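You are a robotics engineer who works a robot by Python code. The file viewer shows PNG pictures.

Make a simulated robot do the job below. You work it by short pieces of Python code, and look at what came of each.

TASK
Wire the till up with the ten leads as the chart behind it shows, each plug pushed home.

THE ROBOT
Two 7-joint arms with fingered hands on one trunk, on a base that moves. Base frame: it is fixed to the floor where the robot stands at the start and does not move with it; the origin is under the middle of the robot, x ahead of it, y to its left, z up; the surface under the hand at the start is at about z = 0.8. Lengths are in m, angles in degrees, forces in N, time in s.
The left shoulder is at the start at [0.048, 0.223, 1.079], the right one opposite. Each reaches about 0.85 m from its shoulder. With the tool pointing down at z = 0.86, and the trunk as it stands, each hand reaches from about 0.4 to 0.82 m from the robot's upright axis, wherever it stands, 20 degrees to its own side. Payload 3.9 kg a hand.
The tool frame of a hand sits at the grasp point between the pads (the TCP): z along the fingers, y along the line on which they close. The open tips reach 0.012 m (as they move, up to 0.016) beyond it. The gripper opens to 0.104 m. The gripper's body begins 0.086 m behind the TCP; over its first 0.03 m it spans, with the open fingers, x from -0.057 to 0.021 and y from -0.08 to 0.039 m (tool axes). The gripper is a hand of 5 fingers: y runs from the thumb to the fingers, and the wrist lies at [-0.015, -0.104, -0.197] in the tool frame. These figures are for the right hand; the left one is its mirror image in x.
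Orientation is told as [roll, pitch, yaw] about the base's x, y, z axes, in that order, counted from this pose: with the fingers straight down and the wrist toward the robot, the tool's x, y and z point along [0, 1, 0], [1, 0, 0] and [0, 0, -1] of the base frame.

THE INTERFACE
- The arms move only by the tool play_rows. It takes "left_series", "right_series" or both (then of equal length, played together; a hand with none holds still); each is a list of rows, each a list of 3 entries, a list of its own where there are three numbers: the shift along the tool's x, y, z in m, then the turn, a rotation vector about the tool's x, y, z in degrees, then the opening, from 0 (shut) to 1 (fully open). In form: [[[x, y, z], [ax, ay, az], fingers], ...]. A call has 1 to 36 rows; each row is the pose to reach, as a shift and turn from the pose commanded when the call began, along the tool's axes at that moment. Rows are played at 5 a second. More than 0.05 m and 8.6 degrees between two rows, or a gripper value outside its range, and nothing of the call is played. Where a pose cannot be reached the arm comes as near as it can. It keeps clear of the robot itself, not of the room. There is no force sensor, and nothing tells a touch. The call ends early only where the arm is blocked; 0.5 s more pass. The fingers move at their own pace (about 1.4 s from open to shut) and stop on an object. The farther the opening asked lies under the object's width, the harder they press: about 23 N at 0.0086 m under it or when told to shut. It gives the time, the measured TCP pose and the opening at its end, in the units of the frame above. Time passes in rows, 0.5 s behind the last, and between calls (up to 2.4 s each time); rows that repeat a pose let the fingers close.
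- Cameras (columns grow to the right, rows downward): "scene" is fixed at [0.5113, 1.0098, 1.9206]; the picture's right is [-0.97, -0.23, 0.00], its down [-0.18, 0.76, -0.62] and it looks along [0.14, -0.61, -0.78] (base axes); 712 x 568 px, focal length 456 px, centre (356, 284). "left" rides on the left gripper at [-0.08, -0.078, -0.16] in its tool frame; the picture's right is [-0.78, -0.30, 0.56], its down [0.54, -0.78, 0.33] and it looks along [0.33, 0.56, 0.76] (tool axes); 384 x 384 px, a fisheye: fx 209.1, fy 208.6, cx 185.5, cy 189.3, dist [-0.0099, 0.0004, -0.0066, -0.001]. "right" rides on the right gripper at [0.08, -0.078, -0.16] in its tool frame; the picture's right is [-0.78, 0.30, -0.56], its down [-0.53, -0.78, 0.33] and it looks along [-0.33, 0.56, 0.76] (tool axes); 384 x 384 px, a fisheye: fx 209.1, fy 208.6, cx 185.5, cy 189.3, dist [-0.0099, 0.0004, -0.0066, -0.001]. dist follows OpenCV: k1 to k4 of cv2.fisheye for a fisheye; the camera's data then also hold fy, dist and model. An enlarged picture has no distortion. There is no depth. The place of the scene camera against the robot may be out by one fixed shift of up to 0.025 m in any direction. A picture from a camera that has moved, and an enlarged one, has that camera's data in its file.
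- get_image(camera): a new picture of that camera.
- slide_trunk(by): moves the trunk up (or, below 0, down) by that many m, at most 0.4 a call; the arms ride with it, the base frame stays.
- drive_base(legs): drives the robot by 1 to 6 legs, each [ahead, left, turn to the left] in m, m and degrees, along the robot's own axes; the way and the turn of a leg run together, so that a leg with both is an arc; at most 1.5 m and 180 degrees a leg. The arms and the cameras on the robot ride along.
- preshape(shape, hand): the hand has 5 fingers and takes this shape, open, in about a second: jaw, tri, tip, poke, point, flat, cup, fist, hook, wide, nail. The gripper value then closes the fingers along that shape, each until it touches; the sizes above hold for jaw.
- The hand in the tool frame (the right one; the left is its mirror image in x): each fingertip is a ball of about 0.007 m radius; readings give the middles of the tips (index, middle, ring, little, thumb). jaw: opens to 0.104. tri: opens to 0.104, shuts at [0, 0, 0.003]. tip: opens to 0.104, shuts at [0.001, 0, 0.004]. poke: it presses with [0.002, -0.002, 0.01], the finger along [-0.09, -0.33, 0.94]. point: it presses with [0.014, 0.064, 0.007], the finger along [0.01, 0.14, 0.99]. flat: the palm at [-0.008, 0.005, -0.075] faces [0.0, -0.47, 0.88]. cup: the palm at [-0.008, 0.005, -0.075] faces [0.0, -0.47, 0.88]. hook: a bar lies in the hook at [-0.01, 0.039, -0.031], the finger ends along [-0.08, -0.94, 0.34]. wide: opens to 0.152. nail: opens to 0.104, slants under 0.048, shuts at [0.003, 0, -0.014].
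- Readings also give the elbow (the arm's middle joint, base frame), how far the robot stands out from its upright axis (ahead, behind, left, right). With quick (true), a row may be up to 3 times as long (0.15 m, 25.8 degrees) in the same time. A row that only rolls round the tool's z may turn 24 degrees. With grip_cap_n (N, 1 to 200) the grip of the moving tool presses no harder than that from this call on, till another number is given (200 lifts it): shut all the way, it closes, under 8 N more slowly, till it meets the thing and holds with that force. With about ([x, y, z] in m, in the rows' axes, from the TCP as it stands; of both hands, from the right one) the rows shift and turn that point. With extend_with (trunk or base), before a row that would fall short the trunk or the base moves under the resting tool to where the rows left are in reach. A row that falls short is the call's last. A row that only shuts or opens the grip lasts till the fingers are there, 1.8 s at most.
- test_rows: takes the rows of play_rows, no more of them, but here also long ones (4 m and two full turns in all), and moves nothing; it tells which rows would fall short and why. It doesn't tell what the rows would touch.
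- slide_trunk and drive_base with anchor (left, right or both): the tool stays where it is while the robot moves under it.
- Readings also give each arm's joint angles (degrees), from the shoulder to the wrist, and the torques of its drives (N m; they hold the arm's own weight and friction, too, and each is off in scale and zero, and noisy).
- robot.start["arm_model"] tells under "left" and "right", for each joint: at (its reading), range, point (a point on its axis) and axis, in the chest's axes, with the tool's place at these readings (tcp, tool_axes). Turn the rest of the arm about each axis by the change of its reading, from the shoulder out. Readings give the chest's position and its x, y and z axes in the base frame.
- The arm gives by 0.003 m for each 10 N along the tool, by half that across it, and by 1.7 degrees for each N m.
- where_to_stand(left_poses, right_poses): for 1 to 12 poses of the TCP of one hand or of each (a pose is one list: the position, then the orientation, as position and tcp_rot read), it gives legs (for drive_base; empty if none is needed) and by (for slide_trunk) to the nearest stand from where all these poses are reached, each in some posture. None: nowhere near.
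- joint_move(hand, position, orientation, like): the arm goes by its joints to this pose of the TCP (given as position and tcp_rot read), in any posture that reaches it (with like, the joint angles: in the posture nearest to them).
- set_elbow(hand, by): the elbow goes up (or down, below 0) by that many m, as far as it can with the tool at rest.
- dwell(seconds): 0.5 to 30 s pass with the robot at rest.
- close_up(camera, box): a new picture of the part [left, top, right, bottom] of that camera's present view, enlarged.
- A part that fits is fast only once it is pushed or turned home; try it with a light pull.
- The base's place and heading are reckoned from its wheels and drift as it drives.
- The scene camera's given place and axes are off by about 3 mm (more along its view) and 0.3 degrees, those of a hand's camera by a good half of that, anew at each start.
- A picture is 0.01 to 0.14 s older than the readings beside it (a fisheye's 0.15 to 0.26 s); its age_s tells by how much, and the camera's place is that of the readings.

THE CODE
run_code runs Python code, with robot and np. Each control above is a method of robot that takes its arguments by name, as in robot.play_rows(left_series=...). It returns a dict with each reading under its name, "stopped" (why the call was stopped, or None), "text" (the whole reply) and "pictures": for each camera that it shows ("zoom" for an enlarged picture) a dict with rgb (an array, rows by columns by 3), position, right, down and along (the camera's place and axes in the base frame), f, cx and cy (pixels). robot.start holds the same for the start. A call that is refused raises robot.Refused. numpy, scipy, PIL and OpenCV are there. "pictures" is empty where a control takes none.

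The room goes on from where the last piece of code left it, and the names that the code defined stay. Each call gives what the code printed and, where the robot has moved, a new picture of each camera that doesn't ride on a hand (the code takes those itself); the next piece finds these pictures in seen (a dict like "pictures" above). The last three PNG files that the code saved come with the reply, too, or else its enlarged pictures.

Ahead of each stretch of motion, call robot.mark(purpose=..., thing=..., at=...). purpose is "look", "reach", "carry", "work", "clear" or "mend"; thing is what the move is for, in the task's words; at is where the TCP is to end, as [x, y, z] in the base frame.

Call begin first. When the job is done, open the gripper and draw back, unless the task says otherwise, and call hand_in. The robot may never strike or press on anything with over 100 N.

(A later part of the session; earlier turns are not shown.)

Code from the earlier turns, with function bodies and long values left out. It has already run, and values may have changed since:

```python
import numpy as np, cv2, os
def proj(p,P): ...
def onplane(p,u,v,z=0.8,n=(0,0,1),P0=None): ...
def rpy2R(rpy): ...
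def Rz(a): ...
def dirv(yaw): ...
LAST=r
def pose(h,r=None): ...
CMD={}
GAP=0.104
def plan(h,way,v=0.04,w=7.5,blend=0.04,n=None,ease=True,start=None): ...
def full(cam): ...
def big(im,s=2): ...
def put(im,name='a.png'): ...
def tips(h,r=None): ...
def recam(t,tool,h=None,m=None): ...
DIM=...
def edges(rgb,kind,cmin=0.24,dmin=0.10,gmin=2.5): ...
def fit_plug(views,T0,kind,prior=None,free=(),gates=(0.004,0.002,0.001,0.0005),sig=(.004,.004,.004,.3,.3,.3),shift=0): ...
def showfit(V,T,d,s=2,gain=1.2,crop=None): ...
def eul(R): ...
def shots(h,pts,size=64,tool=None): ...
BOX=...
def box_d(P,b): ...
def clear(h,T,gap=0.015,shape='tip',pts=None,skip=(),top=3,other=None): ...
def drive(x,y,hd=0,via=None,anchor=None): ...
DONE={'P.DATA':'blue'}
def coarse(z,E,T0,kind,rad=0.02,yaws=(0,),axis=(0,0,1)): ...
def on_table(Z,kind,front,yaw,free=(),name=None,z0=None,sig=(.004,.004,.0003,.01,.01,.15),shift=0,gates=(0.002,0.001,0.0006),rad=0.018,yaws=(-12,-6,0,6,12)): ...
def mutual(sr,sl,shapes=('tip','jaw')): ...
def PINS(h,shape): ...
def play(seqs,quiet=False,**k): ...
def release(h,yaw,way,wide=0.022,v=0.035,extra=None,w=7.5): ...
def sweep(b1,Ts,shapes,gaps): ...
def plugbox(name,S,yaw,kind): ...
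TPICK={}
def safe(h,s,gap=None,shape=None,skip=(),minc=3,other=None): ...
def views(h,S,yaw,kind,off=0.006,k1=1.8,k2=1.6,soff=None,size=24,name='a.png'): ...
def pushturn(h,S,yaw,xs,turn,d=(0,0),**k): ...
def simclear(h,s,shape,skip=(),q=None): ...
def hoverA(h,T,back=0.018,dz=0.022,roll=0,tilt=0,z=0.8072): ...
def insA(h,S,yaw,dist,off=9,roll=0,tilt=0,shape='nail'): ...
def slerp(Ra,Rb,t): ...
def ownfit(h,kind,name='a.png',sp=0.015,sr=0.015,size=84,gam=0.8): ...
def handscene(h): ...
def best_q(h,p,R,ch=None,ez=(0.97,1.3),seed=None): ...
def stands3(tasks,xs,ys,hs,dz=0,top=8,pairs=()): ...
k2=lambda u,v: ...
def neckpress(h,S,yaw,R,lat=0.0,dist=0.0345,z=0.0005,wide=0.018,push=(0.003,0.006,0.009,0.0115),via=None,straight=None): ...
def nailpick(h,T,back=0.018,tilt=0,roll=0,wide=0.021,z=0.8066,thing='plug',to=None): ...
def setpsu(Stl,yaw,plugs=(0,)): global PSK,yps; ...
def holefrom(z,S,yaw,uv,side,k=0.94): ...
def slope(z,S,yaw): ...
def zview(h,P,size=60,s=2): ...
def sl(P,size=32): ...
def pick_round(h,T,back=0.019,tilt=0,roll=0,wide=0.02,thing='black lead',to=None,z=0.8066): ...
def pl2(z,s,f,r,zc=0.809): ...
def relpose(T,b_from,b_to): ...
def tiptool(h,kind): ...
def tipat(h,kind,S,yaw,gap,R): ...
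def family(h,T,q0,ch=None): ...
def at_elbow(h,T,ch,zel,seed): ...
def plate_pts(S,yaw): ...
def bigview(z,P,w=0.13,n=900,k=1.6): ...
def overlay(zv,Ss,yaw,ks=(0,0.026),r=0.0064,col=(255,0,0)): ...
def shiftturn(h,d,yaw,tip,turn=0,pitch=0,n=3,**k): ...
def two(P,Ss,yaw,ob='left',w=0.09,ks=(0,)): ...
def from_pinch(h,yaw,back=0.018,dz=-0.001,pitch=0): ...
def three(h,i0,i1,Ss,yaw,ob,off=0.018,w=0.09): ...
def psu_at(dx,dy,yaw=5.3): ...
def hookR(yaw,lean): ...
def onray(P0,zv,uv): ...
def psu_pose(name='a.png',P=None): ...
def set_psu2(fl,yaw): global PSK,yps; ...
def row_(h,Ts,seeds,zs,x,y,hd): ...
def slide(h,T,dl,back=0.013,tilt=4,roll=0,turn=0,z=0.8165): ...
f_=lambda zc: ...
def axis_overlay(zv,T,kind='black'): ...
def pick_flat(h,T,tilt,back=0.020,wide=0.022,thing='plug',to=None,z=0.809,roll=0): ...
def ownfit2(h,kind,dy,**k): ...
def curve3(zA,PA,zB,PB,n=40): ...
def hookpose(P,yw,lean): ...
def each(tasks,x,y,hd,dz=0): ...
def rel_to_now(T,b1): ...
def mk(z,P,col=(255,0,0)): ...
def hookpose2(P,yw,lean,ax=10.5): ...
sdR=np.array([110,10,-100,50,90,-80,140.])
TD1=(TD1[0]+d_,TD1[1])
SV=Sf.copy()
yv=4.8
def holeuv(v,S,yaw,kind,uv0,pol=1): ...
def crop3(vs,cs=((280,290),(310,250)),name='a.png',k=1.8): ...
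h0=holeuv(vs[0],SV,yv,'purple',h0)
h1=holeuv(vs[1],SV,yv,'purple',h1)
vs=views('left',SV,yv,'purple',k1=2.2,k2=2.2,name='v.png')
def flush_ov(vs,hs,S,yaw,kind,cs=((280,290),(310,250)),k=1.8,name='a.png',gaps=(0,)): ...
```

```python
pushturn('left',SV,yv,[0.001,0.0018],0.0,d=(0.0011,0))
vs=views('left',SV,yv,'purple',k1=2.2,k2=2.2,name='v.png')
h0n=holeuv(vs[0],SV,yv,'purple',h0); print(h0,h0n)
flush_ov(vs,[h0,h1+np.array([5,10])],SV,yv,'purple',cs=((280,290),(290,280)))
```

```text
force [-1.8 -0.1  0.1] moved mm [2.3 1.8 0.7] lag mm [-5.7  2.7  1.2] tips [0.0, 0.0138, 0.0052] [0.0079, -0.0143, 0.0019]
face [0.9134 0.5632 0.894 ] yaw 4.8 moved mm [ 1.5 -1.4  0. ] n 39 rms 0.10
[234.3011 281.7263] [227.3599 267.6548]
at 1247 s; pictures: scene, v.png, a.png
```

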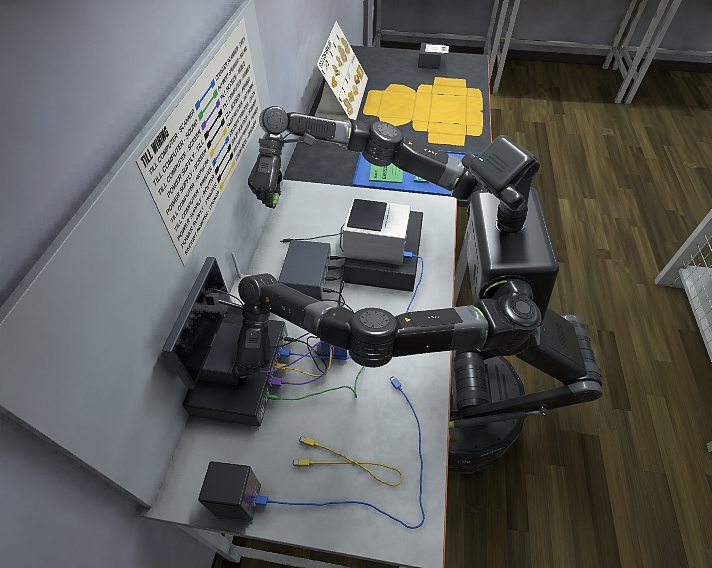

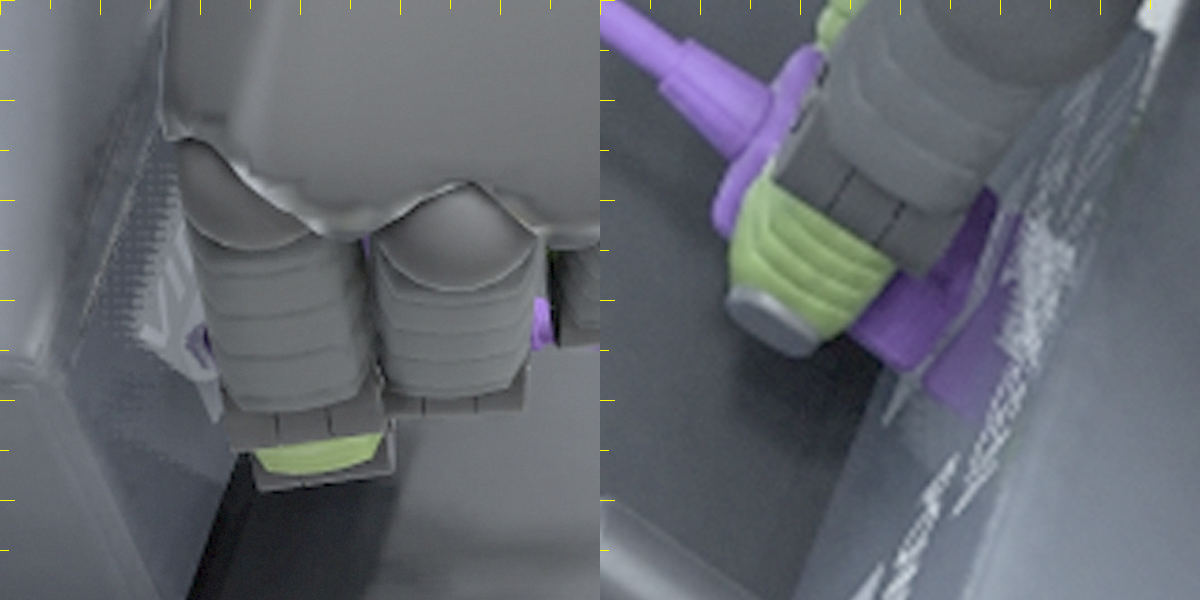

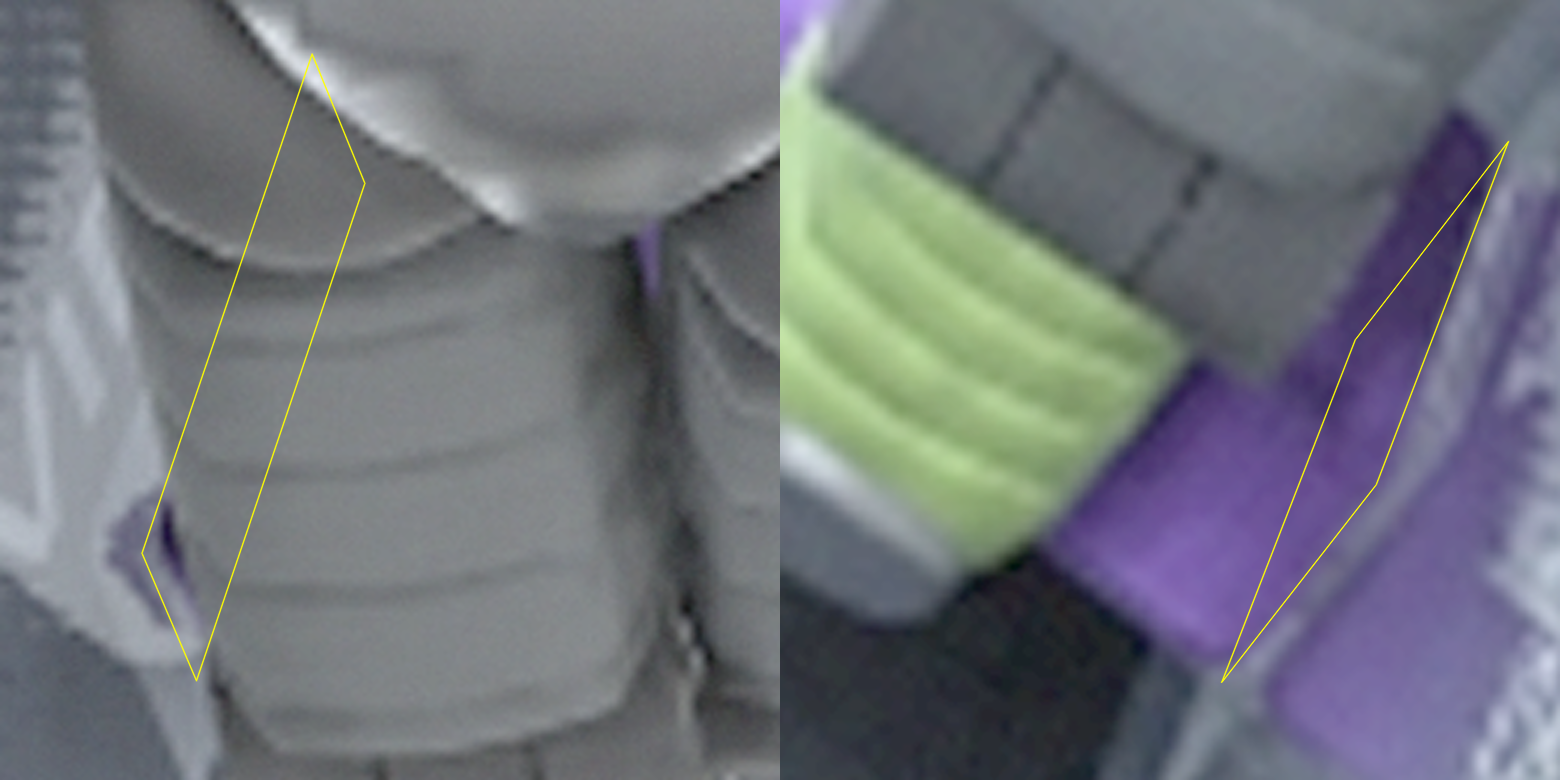

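```python
DONE['SCR.VIDEO']='purple'; plugbox('video',SV,yv,'purple')
print(BOX['printer'],BOX['cash'],BOX['psu'])
ypr=3.2; c0=np.array(BOX['printer'][0]); PD=np.r_[c0,0.9085]+dirv(ypr-90)*0.025; PP=PD+dirv(ypr-90)*0.045; PO=PD+dirv(ypr-90)*0.09; print(PD,PP,PO)
zq=sl(PD-dirv(ypr)*0.015,40); TDa=fit_plug([(zq,edges(zq['rgb'],'blue'))],coarse(zq,edges(zq['rgb'],'blue'),(PD,Rz(ypr)),'blue',0.012,(-3,0,3)),'blue',sig=(.004,.004,.0003,.01,.01,.05),free=(),shift=0,gates=(0.002,0.001,0.0006))
print(TDa[0][0],eul(TDa[0][1])); put(showfit(TDa[2],TDa[0],TDa[1],crop=420),'a.png')
plugbox('pdata',PD,ypr,'blue')
for tilt in (7,10,13,16):
  for roll in (8,12):
    Ti=insA('right',PP,ypr,0.019,off=9,roll=roll,tilt=tilt); Tp=hoverA('right',TD1,back=0.019,dz=0,roll=roll,tilt=tilt)
    print(tilt,roll,clear('right',Ti,0.011,'nail',top=3),clear('right',Tp,0.02,'nail',top=3))
```

```text
((np.float64(0.566441508939972), np.float64(0.1245139602945312)), 3.2, 0.178, 0.14, 0.886, 1.014) ((np.float64(0.5194415089399721), np.float64(0.1515139602945312)), 3.6, 0.219, 0.274, 0.8, 0.886) ((np.float64(0.7963172769253334), np.float64(0.2406337714014968)), 6.0, 0.127, 0.177, 0.8, 0.871)
[0.5678 0.0996 0.9085] [0.5703 0.0546 0.9085] [0.5729 0.0097 0.9085]
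[0.5737 0.0992 0.9084] [ 1.1 -0.5  1.9]
7 8 [(2.5, 'pl_pdata', 'thumb'), (6.0, 'printer', 'thumb'), (12.5, 'cash', 'index')] [(-3.2, 'table', 'index'), (2.2, 'psu', 'thumb'), (37.2, 'wall', 'cam')]
7 12 [(4.7, 'pl_pdata', 'thumb'), (6.0, 'printer', 'thumb'), (11.6, 'cash', 'index')] [(-4.4, 'table', 'index'), (5.6, 'psu', 'thumb'), (33.1, 'wall', 'cam')]
10 8 [(2.6, 'pl_pdata', 'thumb'), (6.8, 'printer', 'thumb'), (12.4, 'cash', 'index')] [(-3.2, 'table', 'index'), (1.8, 'psu', 'thumb'), (45.4, 'wall', 'cam')]
10 12 [(4.8, 'pl_pdata', 'thumb'), (6.8, 'printer', 'thumb'), (11.5, 'cash', 'index')] [(-4.4, 'table', 'index'), (5.1, 'psu', 'thumb'), (41.2, 'wall', 'cam')]
13 8 [(2.7, 'pl_pdata', 'thumb'), (7.6, 'printer', 'thumb'), (12.3, 'cash', 'index')] [(-3.2, 'table', 'index'), (1.7, 'psu', 'thumb'), (53.7, 'wall', 'cam')]
13 12 [(4.9, 'pl_pdata', 'thumb'), (7.6, 'printer', 'thumb'), (11.4, 'cash', 'index')] [(-4.4, 'table', 'index'), (4.7, 'psu', 'thumb'), (49.5, 'wall', 'cam')]
16 8 [(2.7, 'pl_pdata', 'thumb'), (8.3, 'printer', 'thumb'), (12.2, 'cash', 'index')] [(-3.2, 'table', 'index'), (1.6, 'psu', 'thumb'), (62.2, 'wall', 'cam')]
16 12 [(4.9, 'pl_pdata', 'thumb'), (8.3, 'printer', 'thumb'), (11.3, 'cash', 'index')] [(-4.4, 'table', 'index'), (4.3, 'psu', 'thumb'), (58.0, 'wall', 'cam')]
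at 1247 s; pictures: a.png
```

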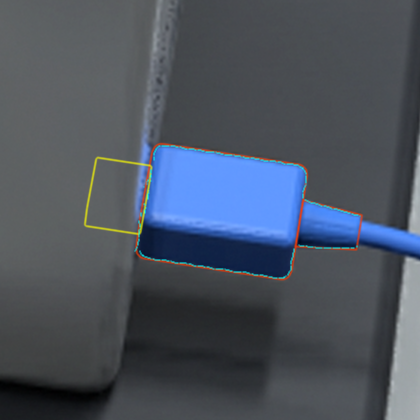

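```python
ypr=2.3; PD=np.array([0.5737,0.0992,0.9085]); PP=PD+dirv(ypr-90)*0.045; PO=PD+dirv(ypr-90)*0.09
b=BOX['printer']; BOX['printer']=(tuple((PD+dirv(ypr+90)*0.025)[:2]),ypr)+b[2:]; plugbox('pdata',PD,ypr,'blue')
Ti=insA('right',PP,ypr,0.019,off=9,roll=11,tilt=8); Ti2=insA('right',PP,ypr,0.06,off=9,roll=11,tilt=8); print(Ti[0],eul(Ti[1]))
Tob=(np.array([0.60,0.31,0.89]),rpy2R([0,0,-80]))
qoL=np.array([110,7,-104,60,136,-68,-52.])
tasks=[('right',Ti,'nail',sdR),('right',Ti2,'nail',sdR),('left',Tob,'tip',qoL)]
stands3(tasks,[-0.1,-0.05,0.0,0.05,0.1],[0.15,0.25,0.35,0.45],[-20,-10,0,10],top=12,pairs=((0,2),))
```

```text
[0.5554 0.0558 0.8937] [-167.8   -6.    -8.1]
28 [  0.     0.45 -20.  ] [28. 28. 40.] [101. 131. 189. 163.] q7 [120. 127. -23.]
28 [  0.     0.35 -20.  ] [28. 28. 40.] [101. 130. 190. 163.] q7 [131. 138. -28.]
27 [ -0.05   0.45 -10.  ] [28. 27. 28.] [101. 131. 188. 163.] q7 [118. 126. -43.]
27 [  0.05   0.45 -20.  ] [27. 27. 40.] [101. 131. 186. 163.] q7 [128. 133.  -9.]
26 [ -0.05   0.45 -20.  ] [26. 28. 40.] [ 98. 132. 189. 163.] q7 [106. 118. -34.]
26 [ -0.05   0.35 -10.  ] [26. 26. 40.] [101. 130. 190. 163.] q7 [129. 137. -44.]
26 [  0.05   0.35 -20.  ] [28. 26. 40.] [101. 129. 188. 163.] q7 [140. 146. -17.]
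26 [  0.     0.35 -10.  ] [26. 26. 40.] [101. 129. 190. 163.] q7 [139. 145. -34.]
25 [  0.     0.45 -10.  ] [27. 25. 37.] [101. 130. 186. 163.] q7 [127. 132. -28.]
25 [  0.1    0.45 -20.  ] [26. 25. 40.] [101. 129. 185. 163.] q7 [135. 139.   4.]
24 [ -0.05   0.25 -10.  ] [24. 24. 40.] [ 99. 127. 191. 163.] q7 [136. 145. -51.]
24 [-0.05  0.35  0.  ] [24. 24. 24.] [100. 128. 190. 163.] q7 [136. 143. -54.]
at 1247 s; pictures: none, as the robot has not moved
```

```python
pl,Rl=CMD['left']
sL=release('left',yv,[(np.array([0.84,0.565,0.985]),Rz(-10)@Rl,0.031/GAP,0.04),(np.array([0.72,0.60,1.05]),rpy2R([0,0,30]),0.031/GAP)],wide=0.031)
Th=hoverA('right',TD1,back=0.019,dz=0.08,roll=11,tilt=8); Th=(Th[0]+dirv(23-90)*0.006,Th[1])
pr,Rr=CMD['right']
sR=plan('right',[(np.array([0.955,0.05,1.02]),rpy2R([0,0,5]),0.02/GAP,0.05),(Th[0],Th[1],0.02/GAP)],w=8)
n=max(len(sL),len(sR)); print(len(sL),len(sR))
sL=sL+[sL[-1]]*(n-len(sL)); sR=sR+[sR[-1]]*(n-len(sR))
safe('left',sL,shape='tip',skip=('pl_video',)); safe('right',sR,shape='nail'); mutual(sR,sL,('nail','tip'))
print(simclear('right',sR,'nail'),simclear('left',sL[3:],'tip',skip=('pl_video',)))
```

```text
16 22
left 22 rows; clear (2.0, 'panel', 'cam', 0) q [ 136.   65. -106.  106.   79.  -84.   58.] NOT OK every row is in reach
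left fingertips at the last pose, as now bent (base frame): [[0.731, 0.606, 1.046], [0.712, 0.604, 1.11], [0.703, 0.619, 1.117], [0.696, 0.629, 1.121], [0.703, 0.599, 1.049]]
right 22 rows; clear (33.5, 'psu', 'thumb', 21) q [ 115.   24. -123.   66.   88.  -79.  121.] OK
mutual (233.1, 'other wrist', 'index')
((33.5, 'psu', 'thumb', 21, np.float64(0.1)), array([ 115.,   24., -123.,   66.,   88.,  -79.,  121.]), array([ 0.687, -0.119,  1.155]), np.float64(0.1)) ((17.7, 'scrbase', 'thumb', 0, np.float64(0.1)), array([ 136.,   65., -106.,  106.,   79.,  -84.,   58.]), array([0.36 , 0.69 , 1.168]), np.float64(0.2))
at 1247 s; pictures: scene
```

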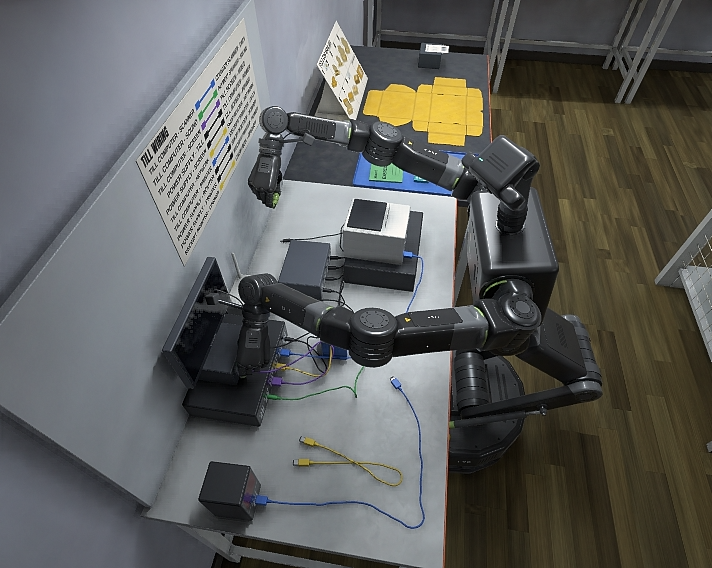

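```python
robot.mark(purpose='reach',thing='black printer power plug (left hand lets go of VIDEO)',at=[float(v) for v in Th[0]-[0,0,0.08]])
play({'left':sL,'right':sR},quiet=True)
P_=SV-dirv(yv)*0.015; z1=bigview(sl(P_,26),P_,0.08,600,2.0)
print(LAST['right_position'],LAST['right_tcp_rot'],LAST['right_elbow'],LAST['right_joint angles'])
zo=shots('right',[TD1[0]-dirv(23)*0.012],size=70,tool=CMD['right'])[0]
put(np.hstack([z1['rgb'],cv2.resize(zo['rgb'],(600,600))]),'b.png')
TDo=on_table([zo],'black',TD1[0][:2],23,name='a.png',z0=0.8025,rad=0.01)
put(big(full('right')['rgb']),'r.png')
```

```text
[0.9722, 0.0299, 0.8718] [8.0, 11.0, -66.8] [0.6841, -0.1268, 1.1515] [114.9, 25.9, -120.7, 67.7, 86.5, -80.5, 121.2]
black front [0.9951 0.0419 0.809 ] rpy [ 0.1  0.1 24.1] (286, 0.18, array([], dtype=float64)) {}
at 1252 s; pictures: scene, b.png, a.png, r.png
```

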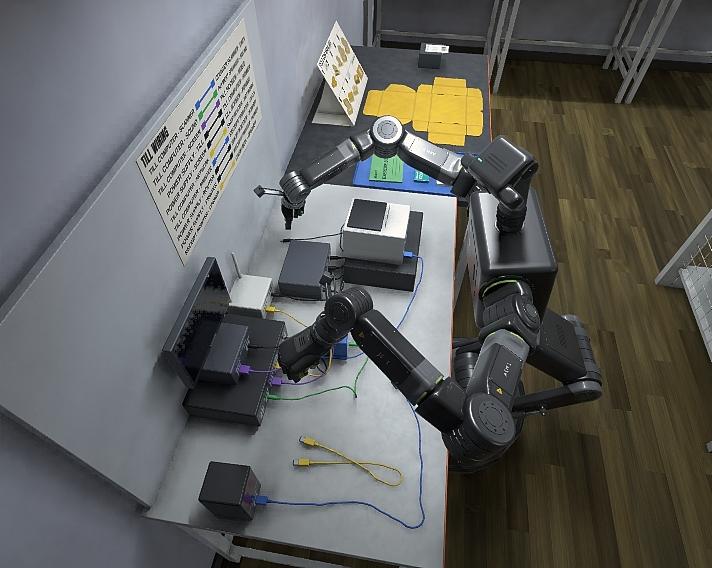

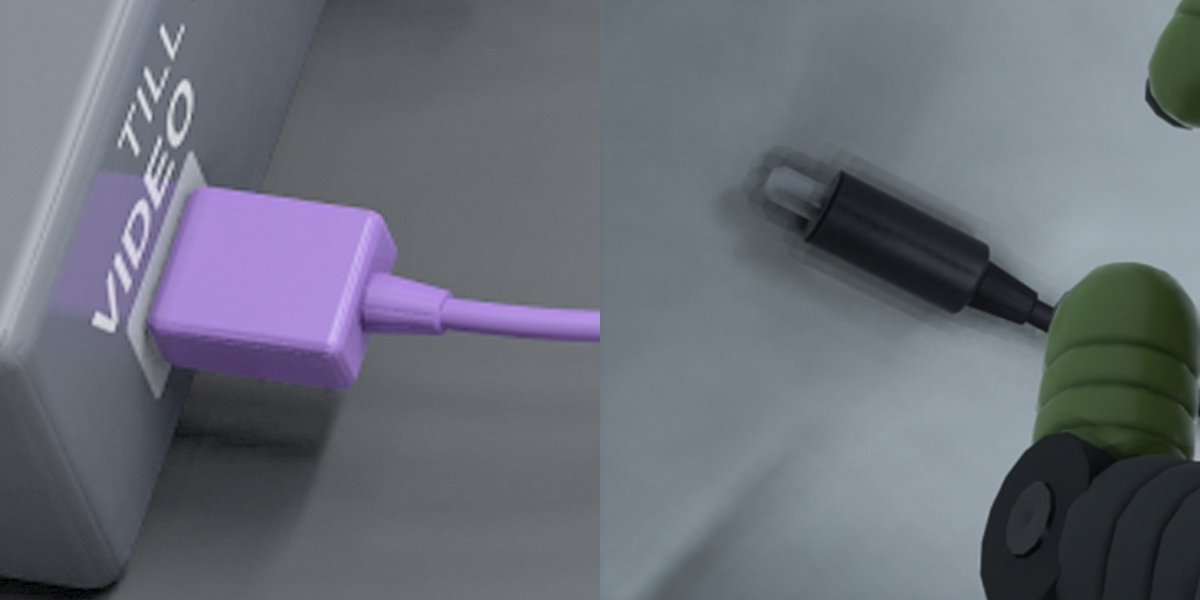

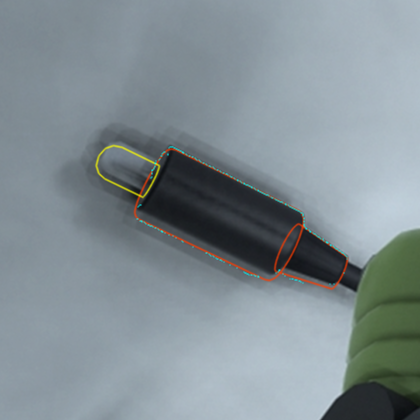

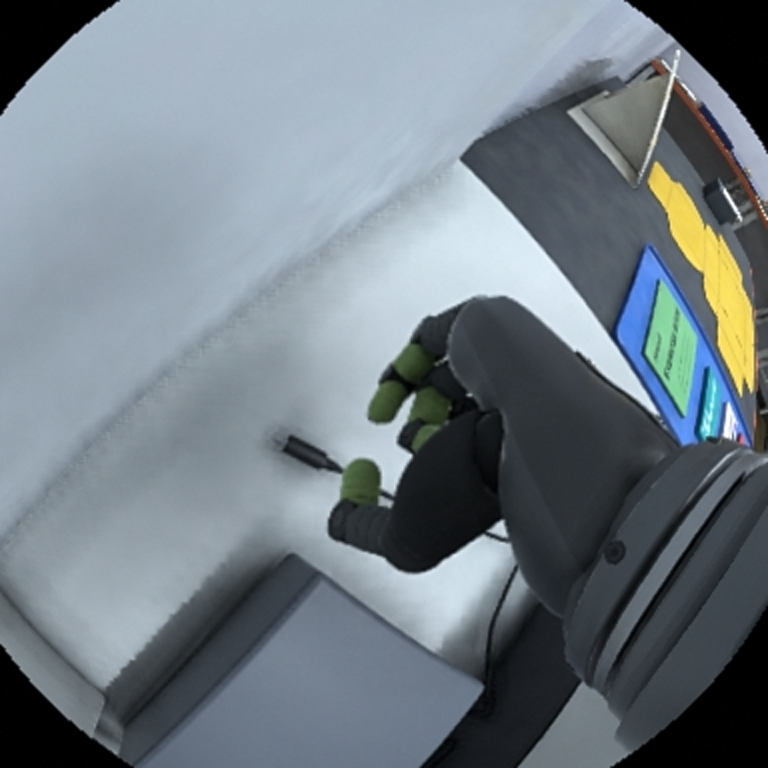

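```python
zr=recam(dict(full('right'),cam='right'),CMD['right']); print(onplane(zr,320/2,573/2,0.871),onplane(zr,295/2,555/2,0.8025))
b=BOX['psu']; print(np.r_[b[0],0]+dirv(b[1])*b[2]+dirv(b[1]-90)*b[3])
Th=hoverA('right',TDo,back=0.019,dz=0.024,roll=11,tilt=8)
s=plan('right',[(Th[0]+dirv(24-90)*0.004+[0,0,0.015],Th[1],0.02/GAP,0.01),(Th[0],Th[1],0.02/GAP)],v=0.022)
if safe('right',s,shape='nail'):
    play({'right':s},quiet=True)
    zo=shots('right',[TDo[0]-dirv(23)*0.012],size=70,tool=CMD['right'])[0]
    TDo=on_table([zo],'black',TDo[0][:2],24,name='a.png',z0=0.8025,rad=0.005)
    print(tips('right')[[0,4]],LAST['right_finger_gap'],pose('right')[0]-CMD['right'][0],LAST['right_elbow'])
```

```text
[0.9432 0.083  0.871 ] [0.9395 0.0822 0.8025]
[0.9411 0.0779 0.    ]
right 5 rows; clear (8.2, 'psu', 'thumb', 4) q [ 109.   24. -122.   65.   84.  -76.  123.] OK
black front [0.9946 0.0425 0.8089] rpy [ 0.  -0.1 25.9] (281, 0.31, array([], dtype=float64)) {}
[[0.9856 0.0175 0.8274]
 [0.9719 0.0488 0.8342]] 0.0194 [ 0.0008 -0.001  -0.0004] [0.6922, -0.1157, 1.1277]
at 1254 s; pictures: scene, a.png
```

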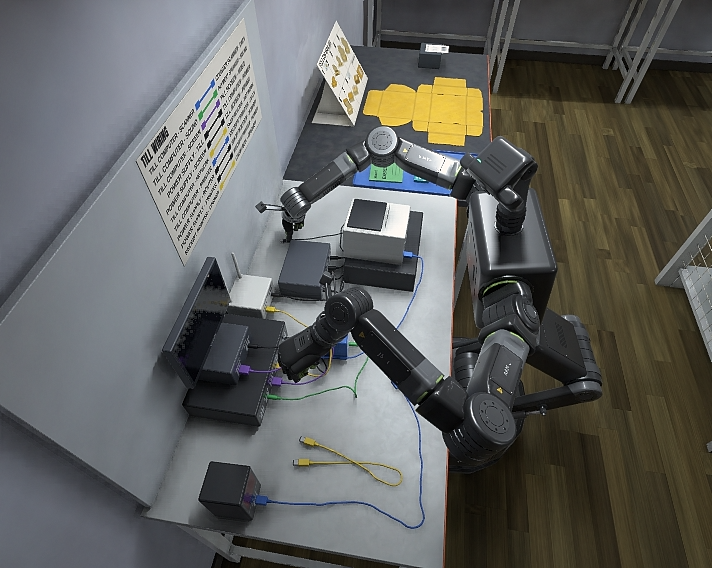

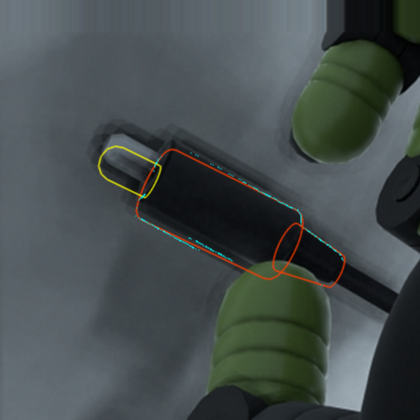

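```python
Tp,Tq=TPICK['right']; print(Tp[0]+Tp[1]@PINS('right','nail'),Tq[0],eul(Tq[1]),np.round(Tp[1][:,2],3),np.round(Tp[1][:,1],3))
Tp,Tq=TPICK['left']; print(Tp[0]+Tp[1]@PINS('left','nail'),Tq[0],eul(Tq[1]),np.round(Tp[1][:,2],3),np.round(Tp[1][:,1],3))
```

```text
[0.5944 0.3879 0.8091] [0.5847 0.4037 0.809 ] [  0.1   0.2 118. ] [ 0.048  0.143 -0.989] [0.878 0.465 0.11 ]
[0.6198 0.2608 0.8074] [0.6074 0.2445 0.8089] [  -0.     0.1 -120.5] [-0.115 -0.197 -0.974] [ 0.861 -0.509  0.002]
at 1254 s; pictures: none, as the robot has not moved
```

```python
TDo=(np.array([0.9949,0.0421,0.8089]),Rz(24.5))
ok=pick_round('right',TDo,back=0.0185,tilt=8,roll=11,wide=0.02,thing='black lead to printer POWER',to=PP-dirv(ypr)*0.03,z=0.8087)
if ok:
    T=ownfit('right','black',sp=0.1,gam=0.6)
    P_=T[0]-T[1][:,0]*0.012; put(bigview(sl(P_,26),P_,0.08,600,2.0)['rgb'],'s.png')
```

```text
down: force [-0.2 -0.6 -3.2] tips z [0.8059 0.8139] lag [ 1.5 -1.7  1.8]
gap 0.006 0.0051 [0.0039, 0.0089, -0.012] [0.0032, -0.0126, -0.0144]
black front [0.9918 0.0444 0.8265] rpy [ 0.2 -3.3 25.7] (283, 0.28) pinch in plug frame [-16.   -0.9   3.9]
at 1259 s; pictures: scene, a.png, s.png
```

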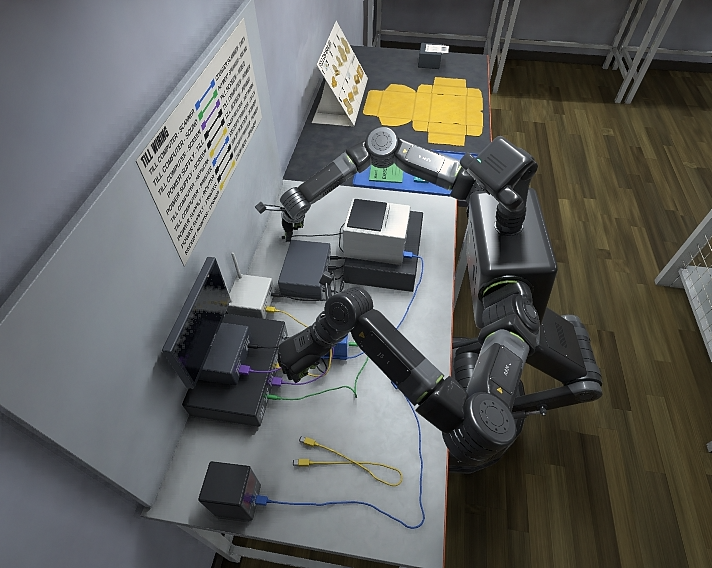

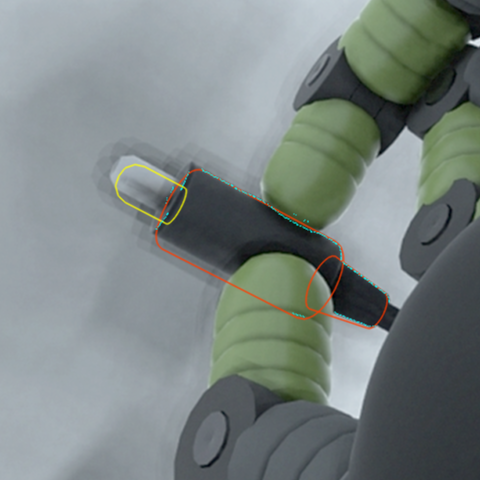

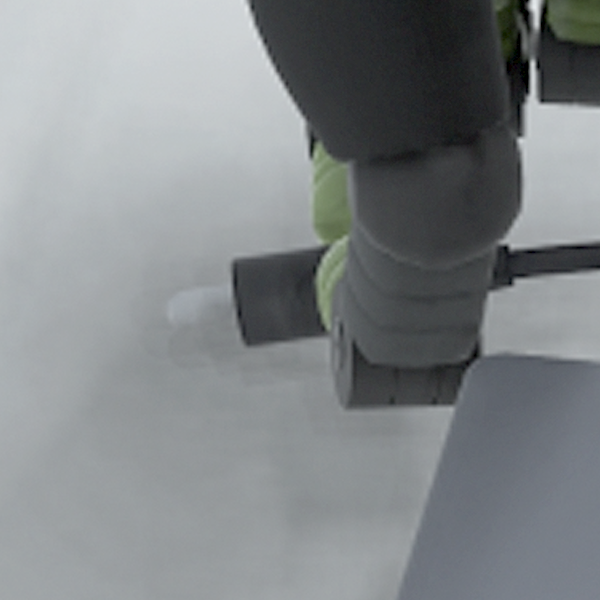

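```python
B3=(0.0,0.35,-15)
p,R=CMD['right']
Tc=(np.array([0.945,-0.035,1.005]),R)
s=plan('right',[(p+np.array([-0.002,-0.012,0.06]),R,None,0.03),(Tc[0],Tc[1],None)],v=0.03)
ok=safe('right',s,gap=0.006,shape='nail')
sweep(B3,{'right':Tc,'left':CMD['left']},{'right':'nail','left':'tip'},{'right':0.006,'left':0.03})
if ok:
    robot.mark(purpose='carry',thing='black lead to printer POWER',at=[0.52,-0.11,1.005])
    play({'right':s},quiet=True)
    print(LAST['right_finger_gap'],LAST['right_elbow'],LAST['left_elbow'],LAST['stands out'])
    put(big(full('right')['rgb']),'r.png'); put(sl((0.82,-0.02,0.9),130)['rgb'],'s.png')
```

```text
right 9 rows; clear (13.8, 'psu', 'thumb', 0) q [ 131.   36. -120.   75.   90.  -91.  112.] OK
sweep right (39.9, 'printer', 'thumb')
sweep left (191.6, 'scrbase', 'index')
0.0051 [0.6432, -0.1817, 1.2114] [0.3598, 0.6911, 1.1658] [0.639, 0.417, 0.584, 0.478]
at 1262 s; pictures: scene, r.png, s.png
```

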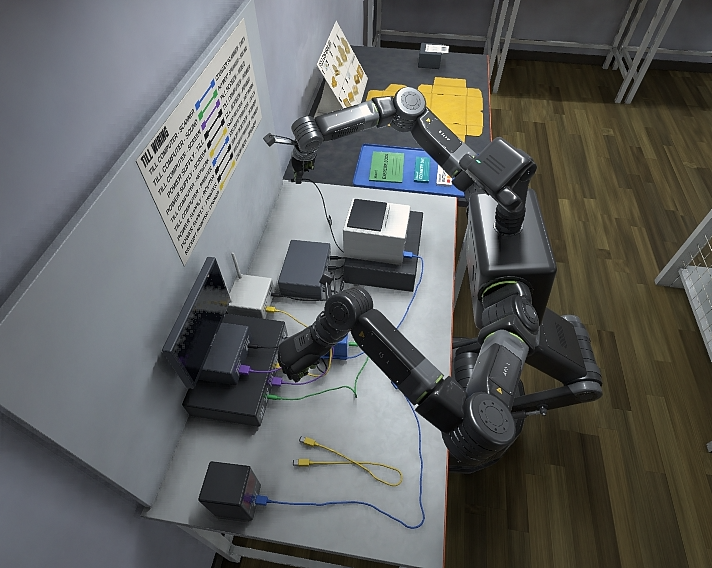

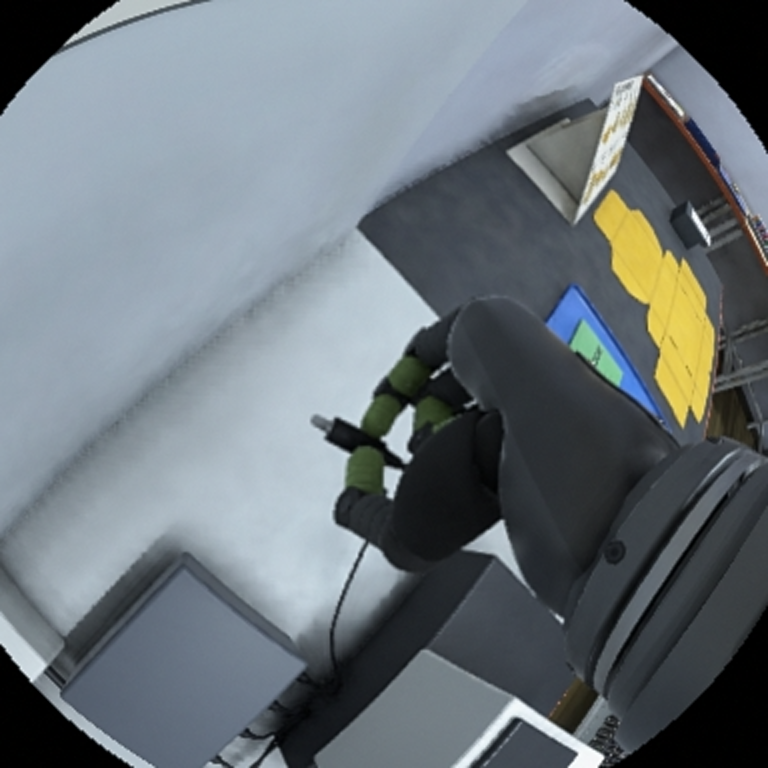

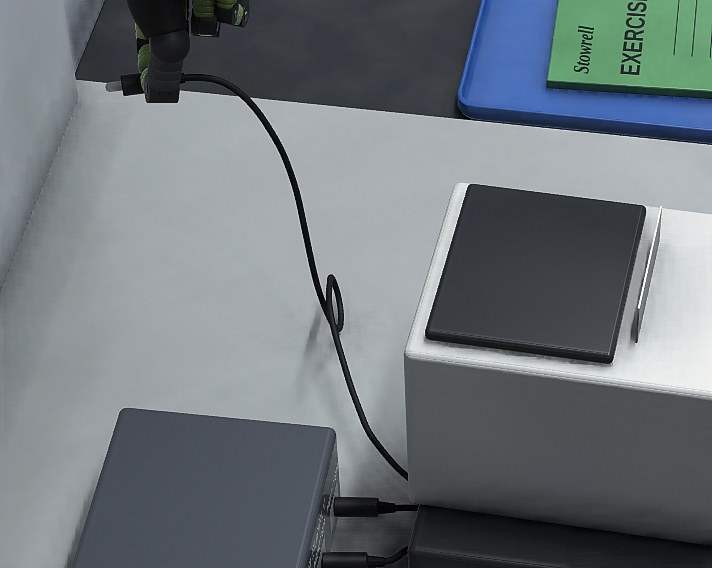

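```python
drive(0.10,0.28,-6)
print(LAST['right_position'],LAST['right_tcp_rot'],LAST['right_finger_gap'])
put(np.hstack([big(full('left')['rgb']),big(full('right')['rgb'])]),'r.png'); put(sl((0.72,-0.04,0.92),130)['rgb'],'s.png')
```

```text
base [0.0999, 0.2825, -6.8] None
[0.6726, -0.101, 1.0086] [7.9, 10.9, -83.3] 0.0052
at 1264 s; pictures: scene, r.png, s.png
```

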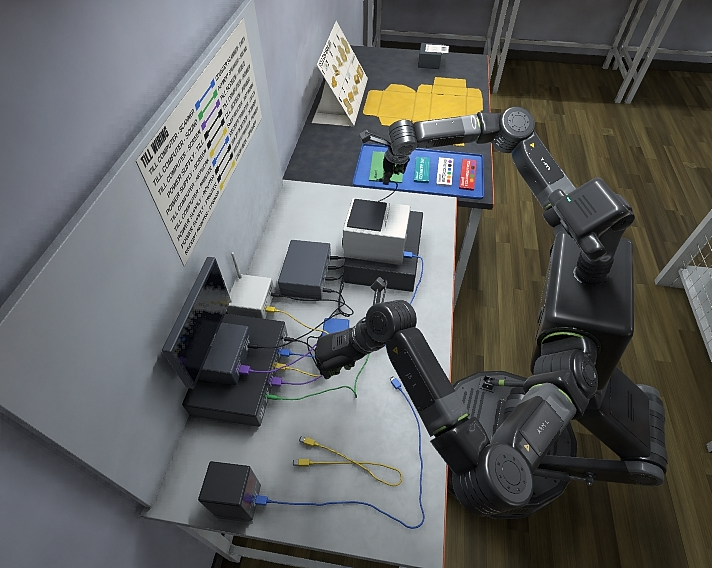

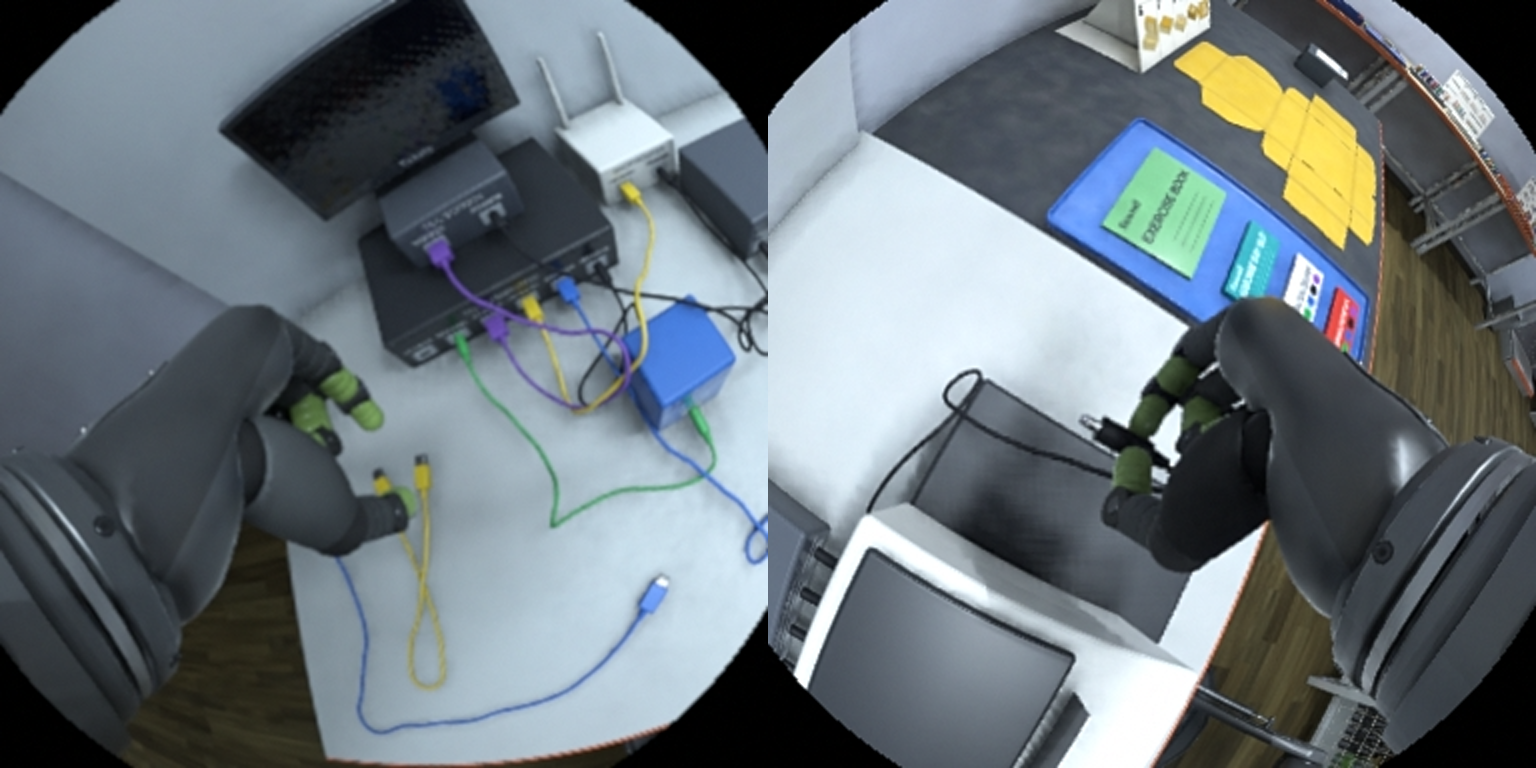

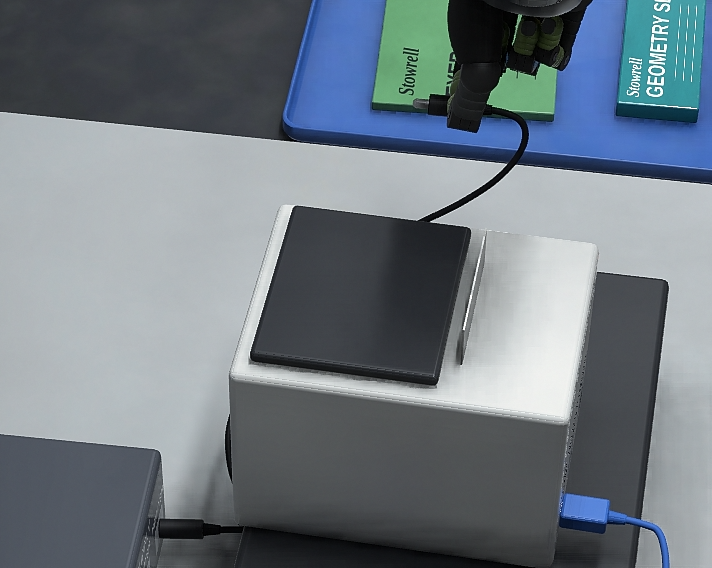

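```python
drive(*B3,anchor='right')
print(LAST['right_position'],LAST['right_tcp_rot'],LAST['right_joint angles'],LAST['left_position'],LAST['left_tcp_rot'],LAST['left_joint angles'])
T=ownfit('right','black',sp=0.1,gam=0.6)
put(np.hstack([big(full('left')['rgb']),big(full('right')['rgb'])]),'r.png')
```

```text
base [0.0365, 0.3212, -12.2] None
[0.6721, -0.1032, 1.0067] [8.1, 11.1, -83.8] [118.6, 15.4, -114.4, 33.0, 90.4, -88.0, 88.7] [0.6085, 0.5603, 1.0516] [0.0, -0.2, 7.2] [138.1, 65.1, -106.3, 106.4, 79.4, -85.3, 58.1]
black front [ 0.6891 -0.0989  1.0177] rpy [ 0.1 -5.8  8.2] (231, 0.22) pinch in plug frame [-14.4  -0.5   6. ]
at 1266 s; pictures: scene, a.png, r.png
```

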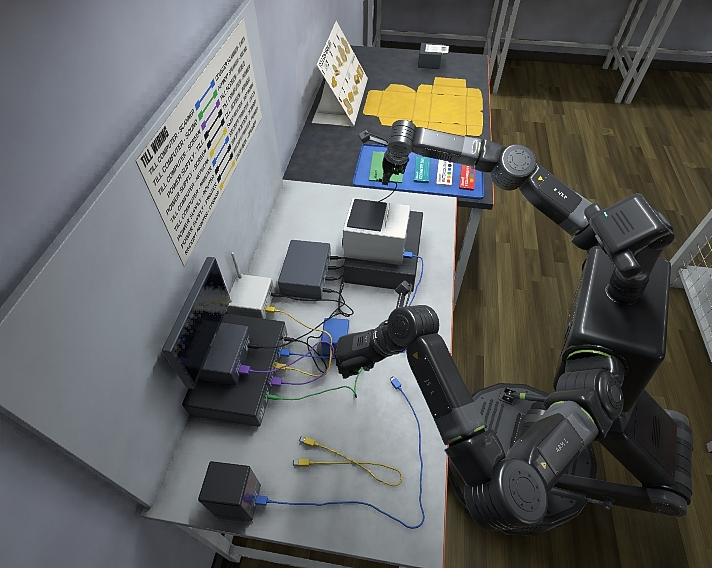

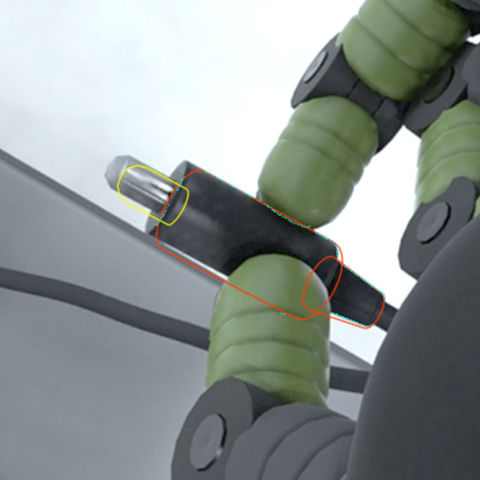

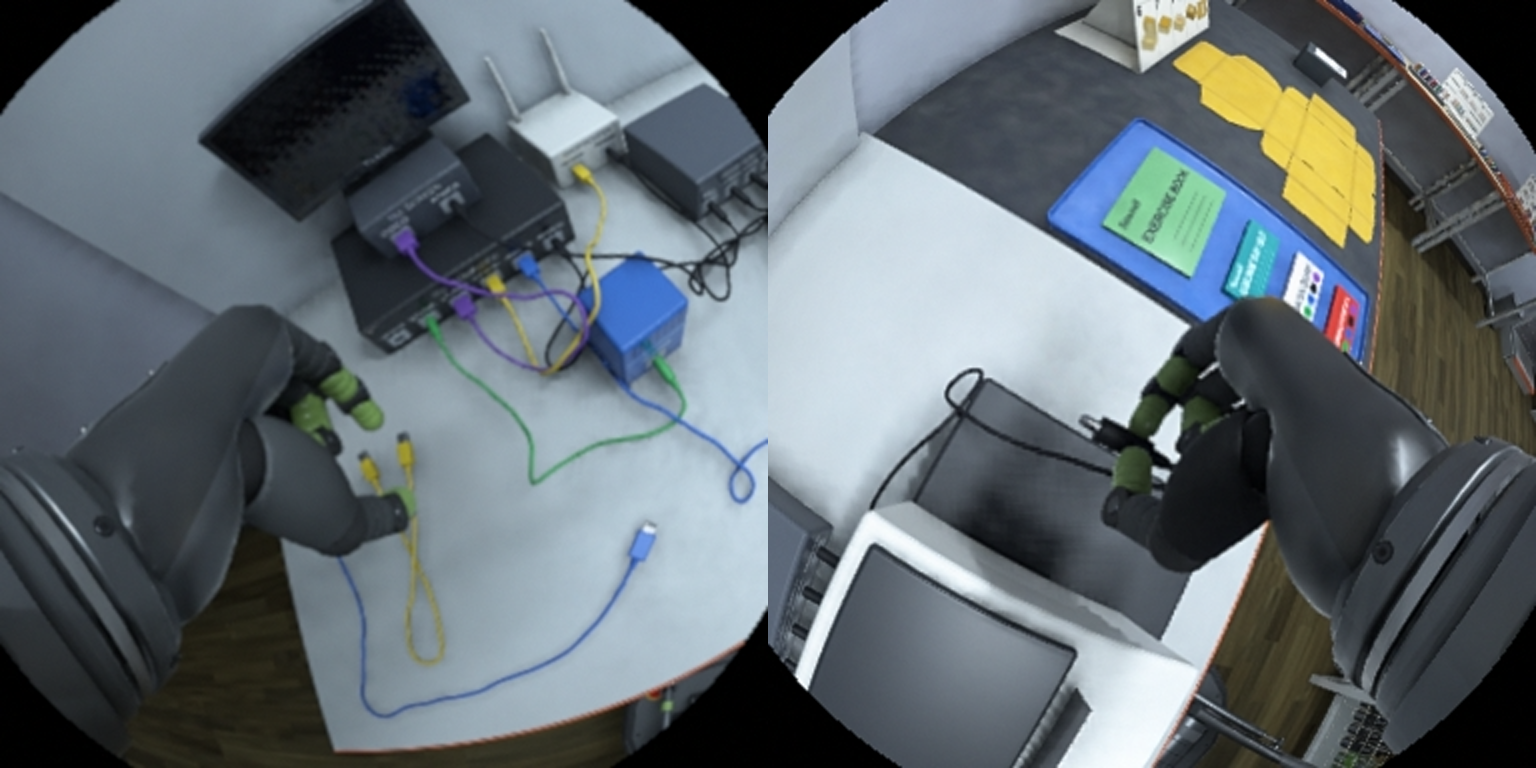

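```python
from_pinch('right',7.5,back=0.018,dz=-0.002,pitch=-2)
p,R=CMD['right']; Rf=Rz(ypr-7.5)@R
Tf=tipat('right','black',PP,ypr,0.04,Rf); print(Tf[0],eul(Tf[1]))
way=[(np.array([0.585,-0.10,0.94]),R,None,0.04),(np.array([0.512,-0.072,0.918]),Rf,None,0.03),(np.array([0.503,0.0,0.912]),Rf,None,0.03),(Tf[0]+[0,0,0.006],Rf,None)]
sR=plan('right',way,v=0.028)
Tob=(np.array([0.585,0.31,0.90]),rpy2R([0,0,-80]))
sL=plan('left',[(np.array([0.595,0.38,0.99]),rpy2R([0,0,-55]),0.01/GAP,0.05),(Tob[0],Tob[1],0.01/GAP)],v=0.04)
n=max(len(sL),len(sR)); print(len(sL),len(sR))
if len(sR)<n: sR=plan('right',way,v=0.028,n=n)
sL=sL+[sL[-1]]*(n-len(sL))
ok=safe('right',sR,gap=0.006,shape='nail')&safe('left',sL,shape='tip'); mutual(sR,sL,('nail','tip'))
print(min(float(box_d((p_+R_@tiptool('right','black'))[None],BOX['printer'])[0]) for p_,R_,o in sR))
```

```text
[0.5064 0.0522 0.8959] [-169.    -7.8   -0. ]
14 14
right 14 rows; clear (26.5, 'cash', 'index', 13) q [ 124.   29. -116.  103.   89.  -91.  148.] OK
left 14 rows; clear (74.2, 'speaker', 'little', 13) q [108.  43. -98.  94. 110. -52. -22.] OK
mutual (177.9, 'other palm', 'cam')
0.04000000000000009
at 1266 s; pictures: scene
```

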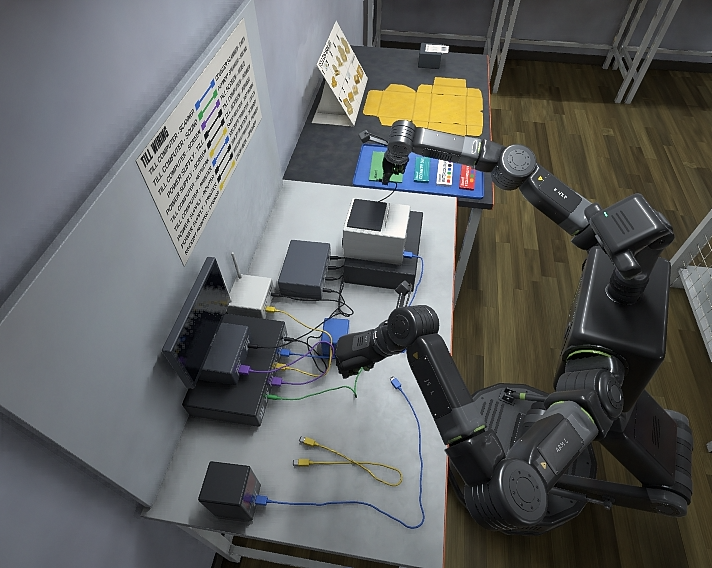

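```python
Tf=tipat('right','black',PP,ypr,0.03,Rf)
way=[(np.array([0.588,-0.10,0.94]),R,None,0.04),(np.array([0.520,-0.072,0.918]),Rf,None,0.03),(np.array([0.514,0.0,0.912]),Rf,None,0.03),(Tf[0]+[0,0,0.006],Rf,None)]
sR=plan('right',way,v=0.028,n=len(sL))
if safe('right',sR,gap=0.006,shape='nail') and len(sR)==len(sL):
    robot.mark(purpose='carry',thing='black lead to printer POWER',at=[float(v) for v in Tf[0]])
    play({'left':sL,'right':sR},quiet=True)
    print(LAST['right_finger_gap'],LAST['right_fingertips'][0],LAST['right_fingertips'][4],LAST['right_joint angles'])
    put(np.hstack([big(full('left')['rgb']),big(full('right')['rgb'])]),'r.png'); put(sl((0.62,0.02,0.92),130)['rgb'],'s.png')
    P_=PP-dirv(ypr)*0.03; zo=shots('left',[P_],size=70,tool=pose('left'))[0]; put(big(zo['rgb']),'l.png')
```

```text
right 14 rows; clear (22.1, 'cash', 'index', 13) q [ 124.   28. -116.  100.   89.  -91.  147.] OK
0.0003 [0.0034, 0.0031, -0.0144] [0.0017, -0.0053, -0.0152] [122.7, 28.5, -115.9, 100.3, 88.0, -90.4, 147.0]
at 1270 s; pictures: scene, r.png, s.png, l.png
```

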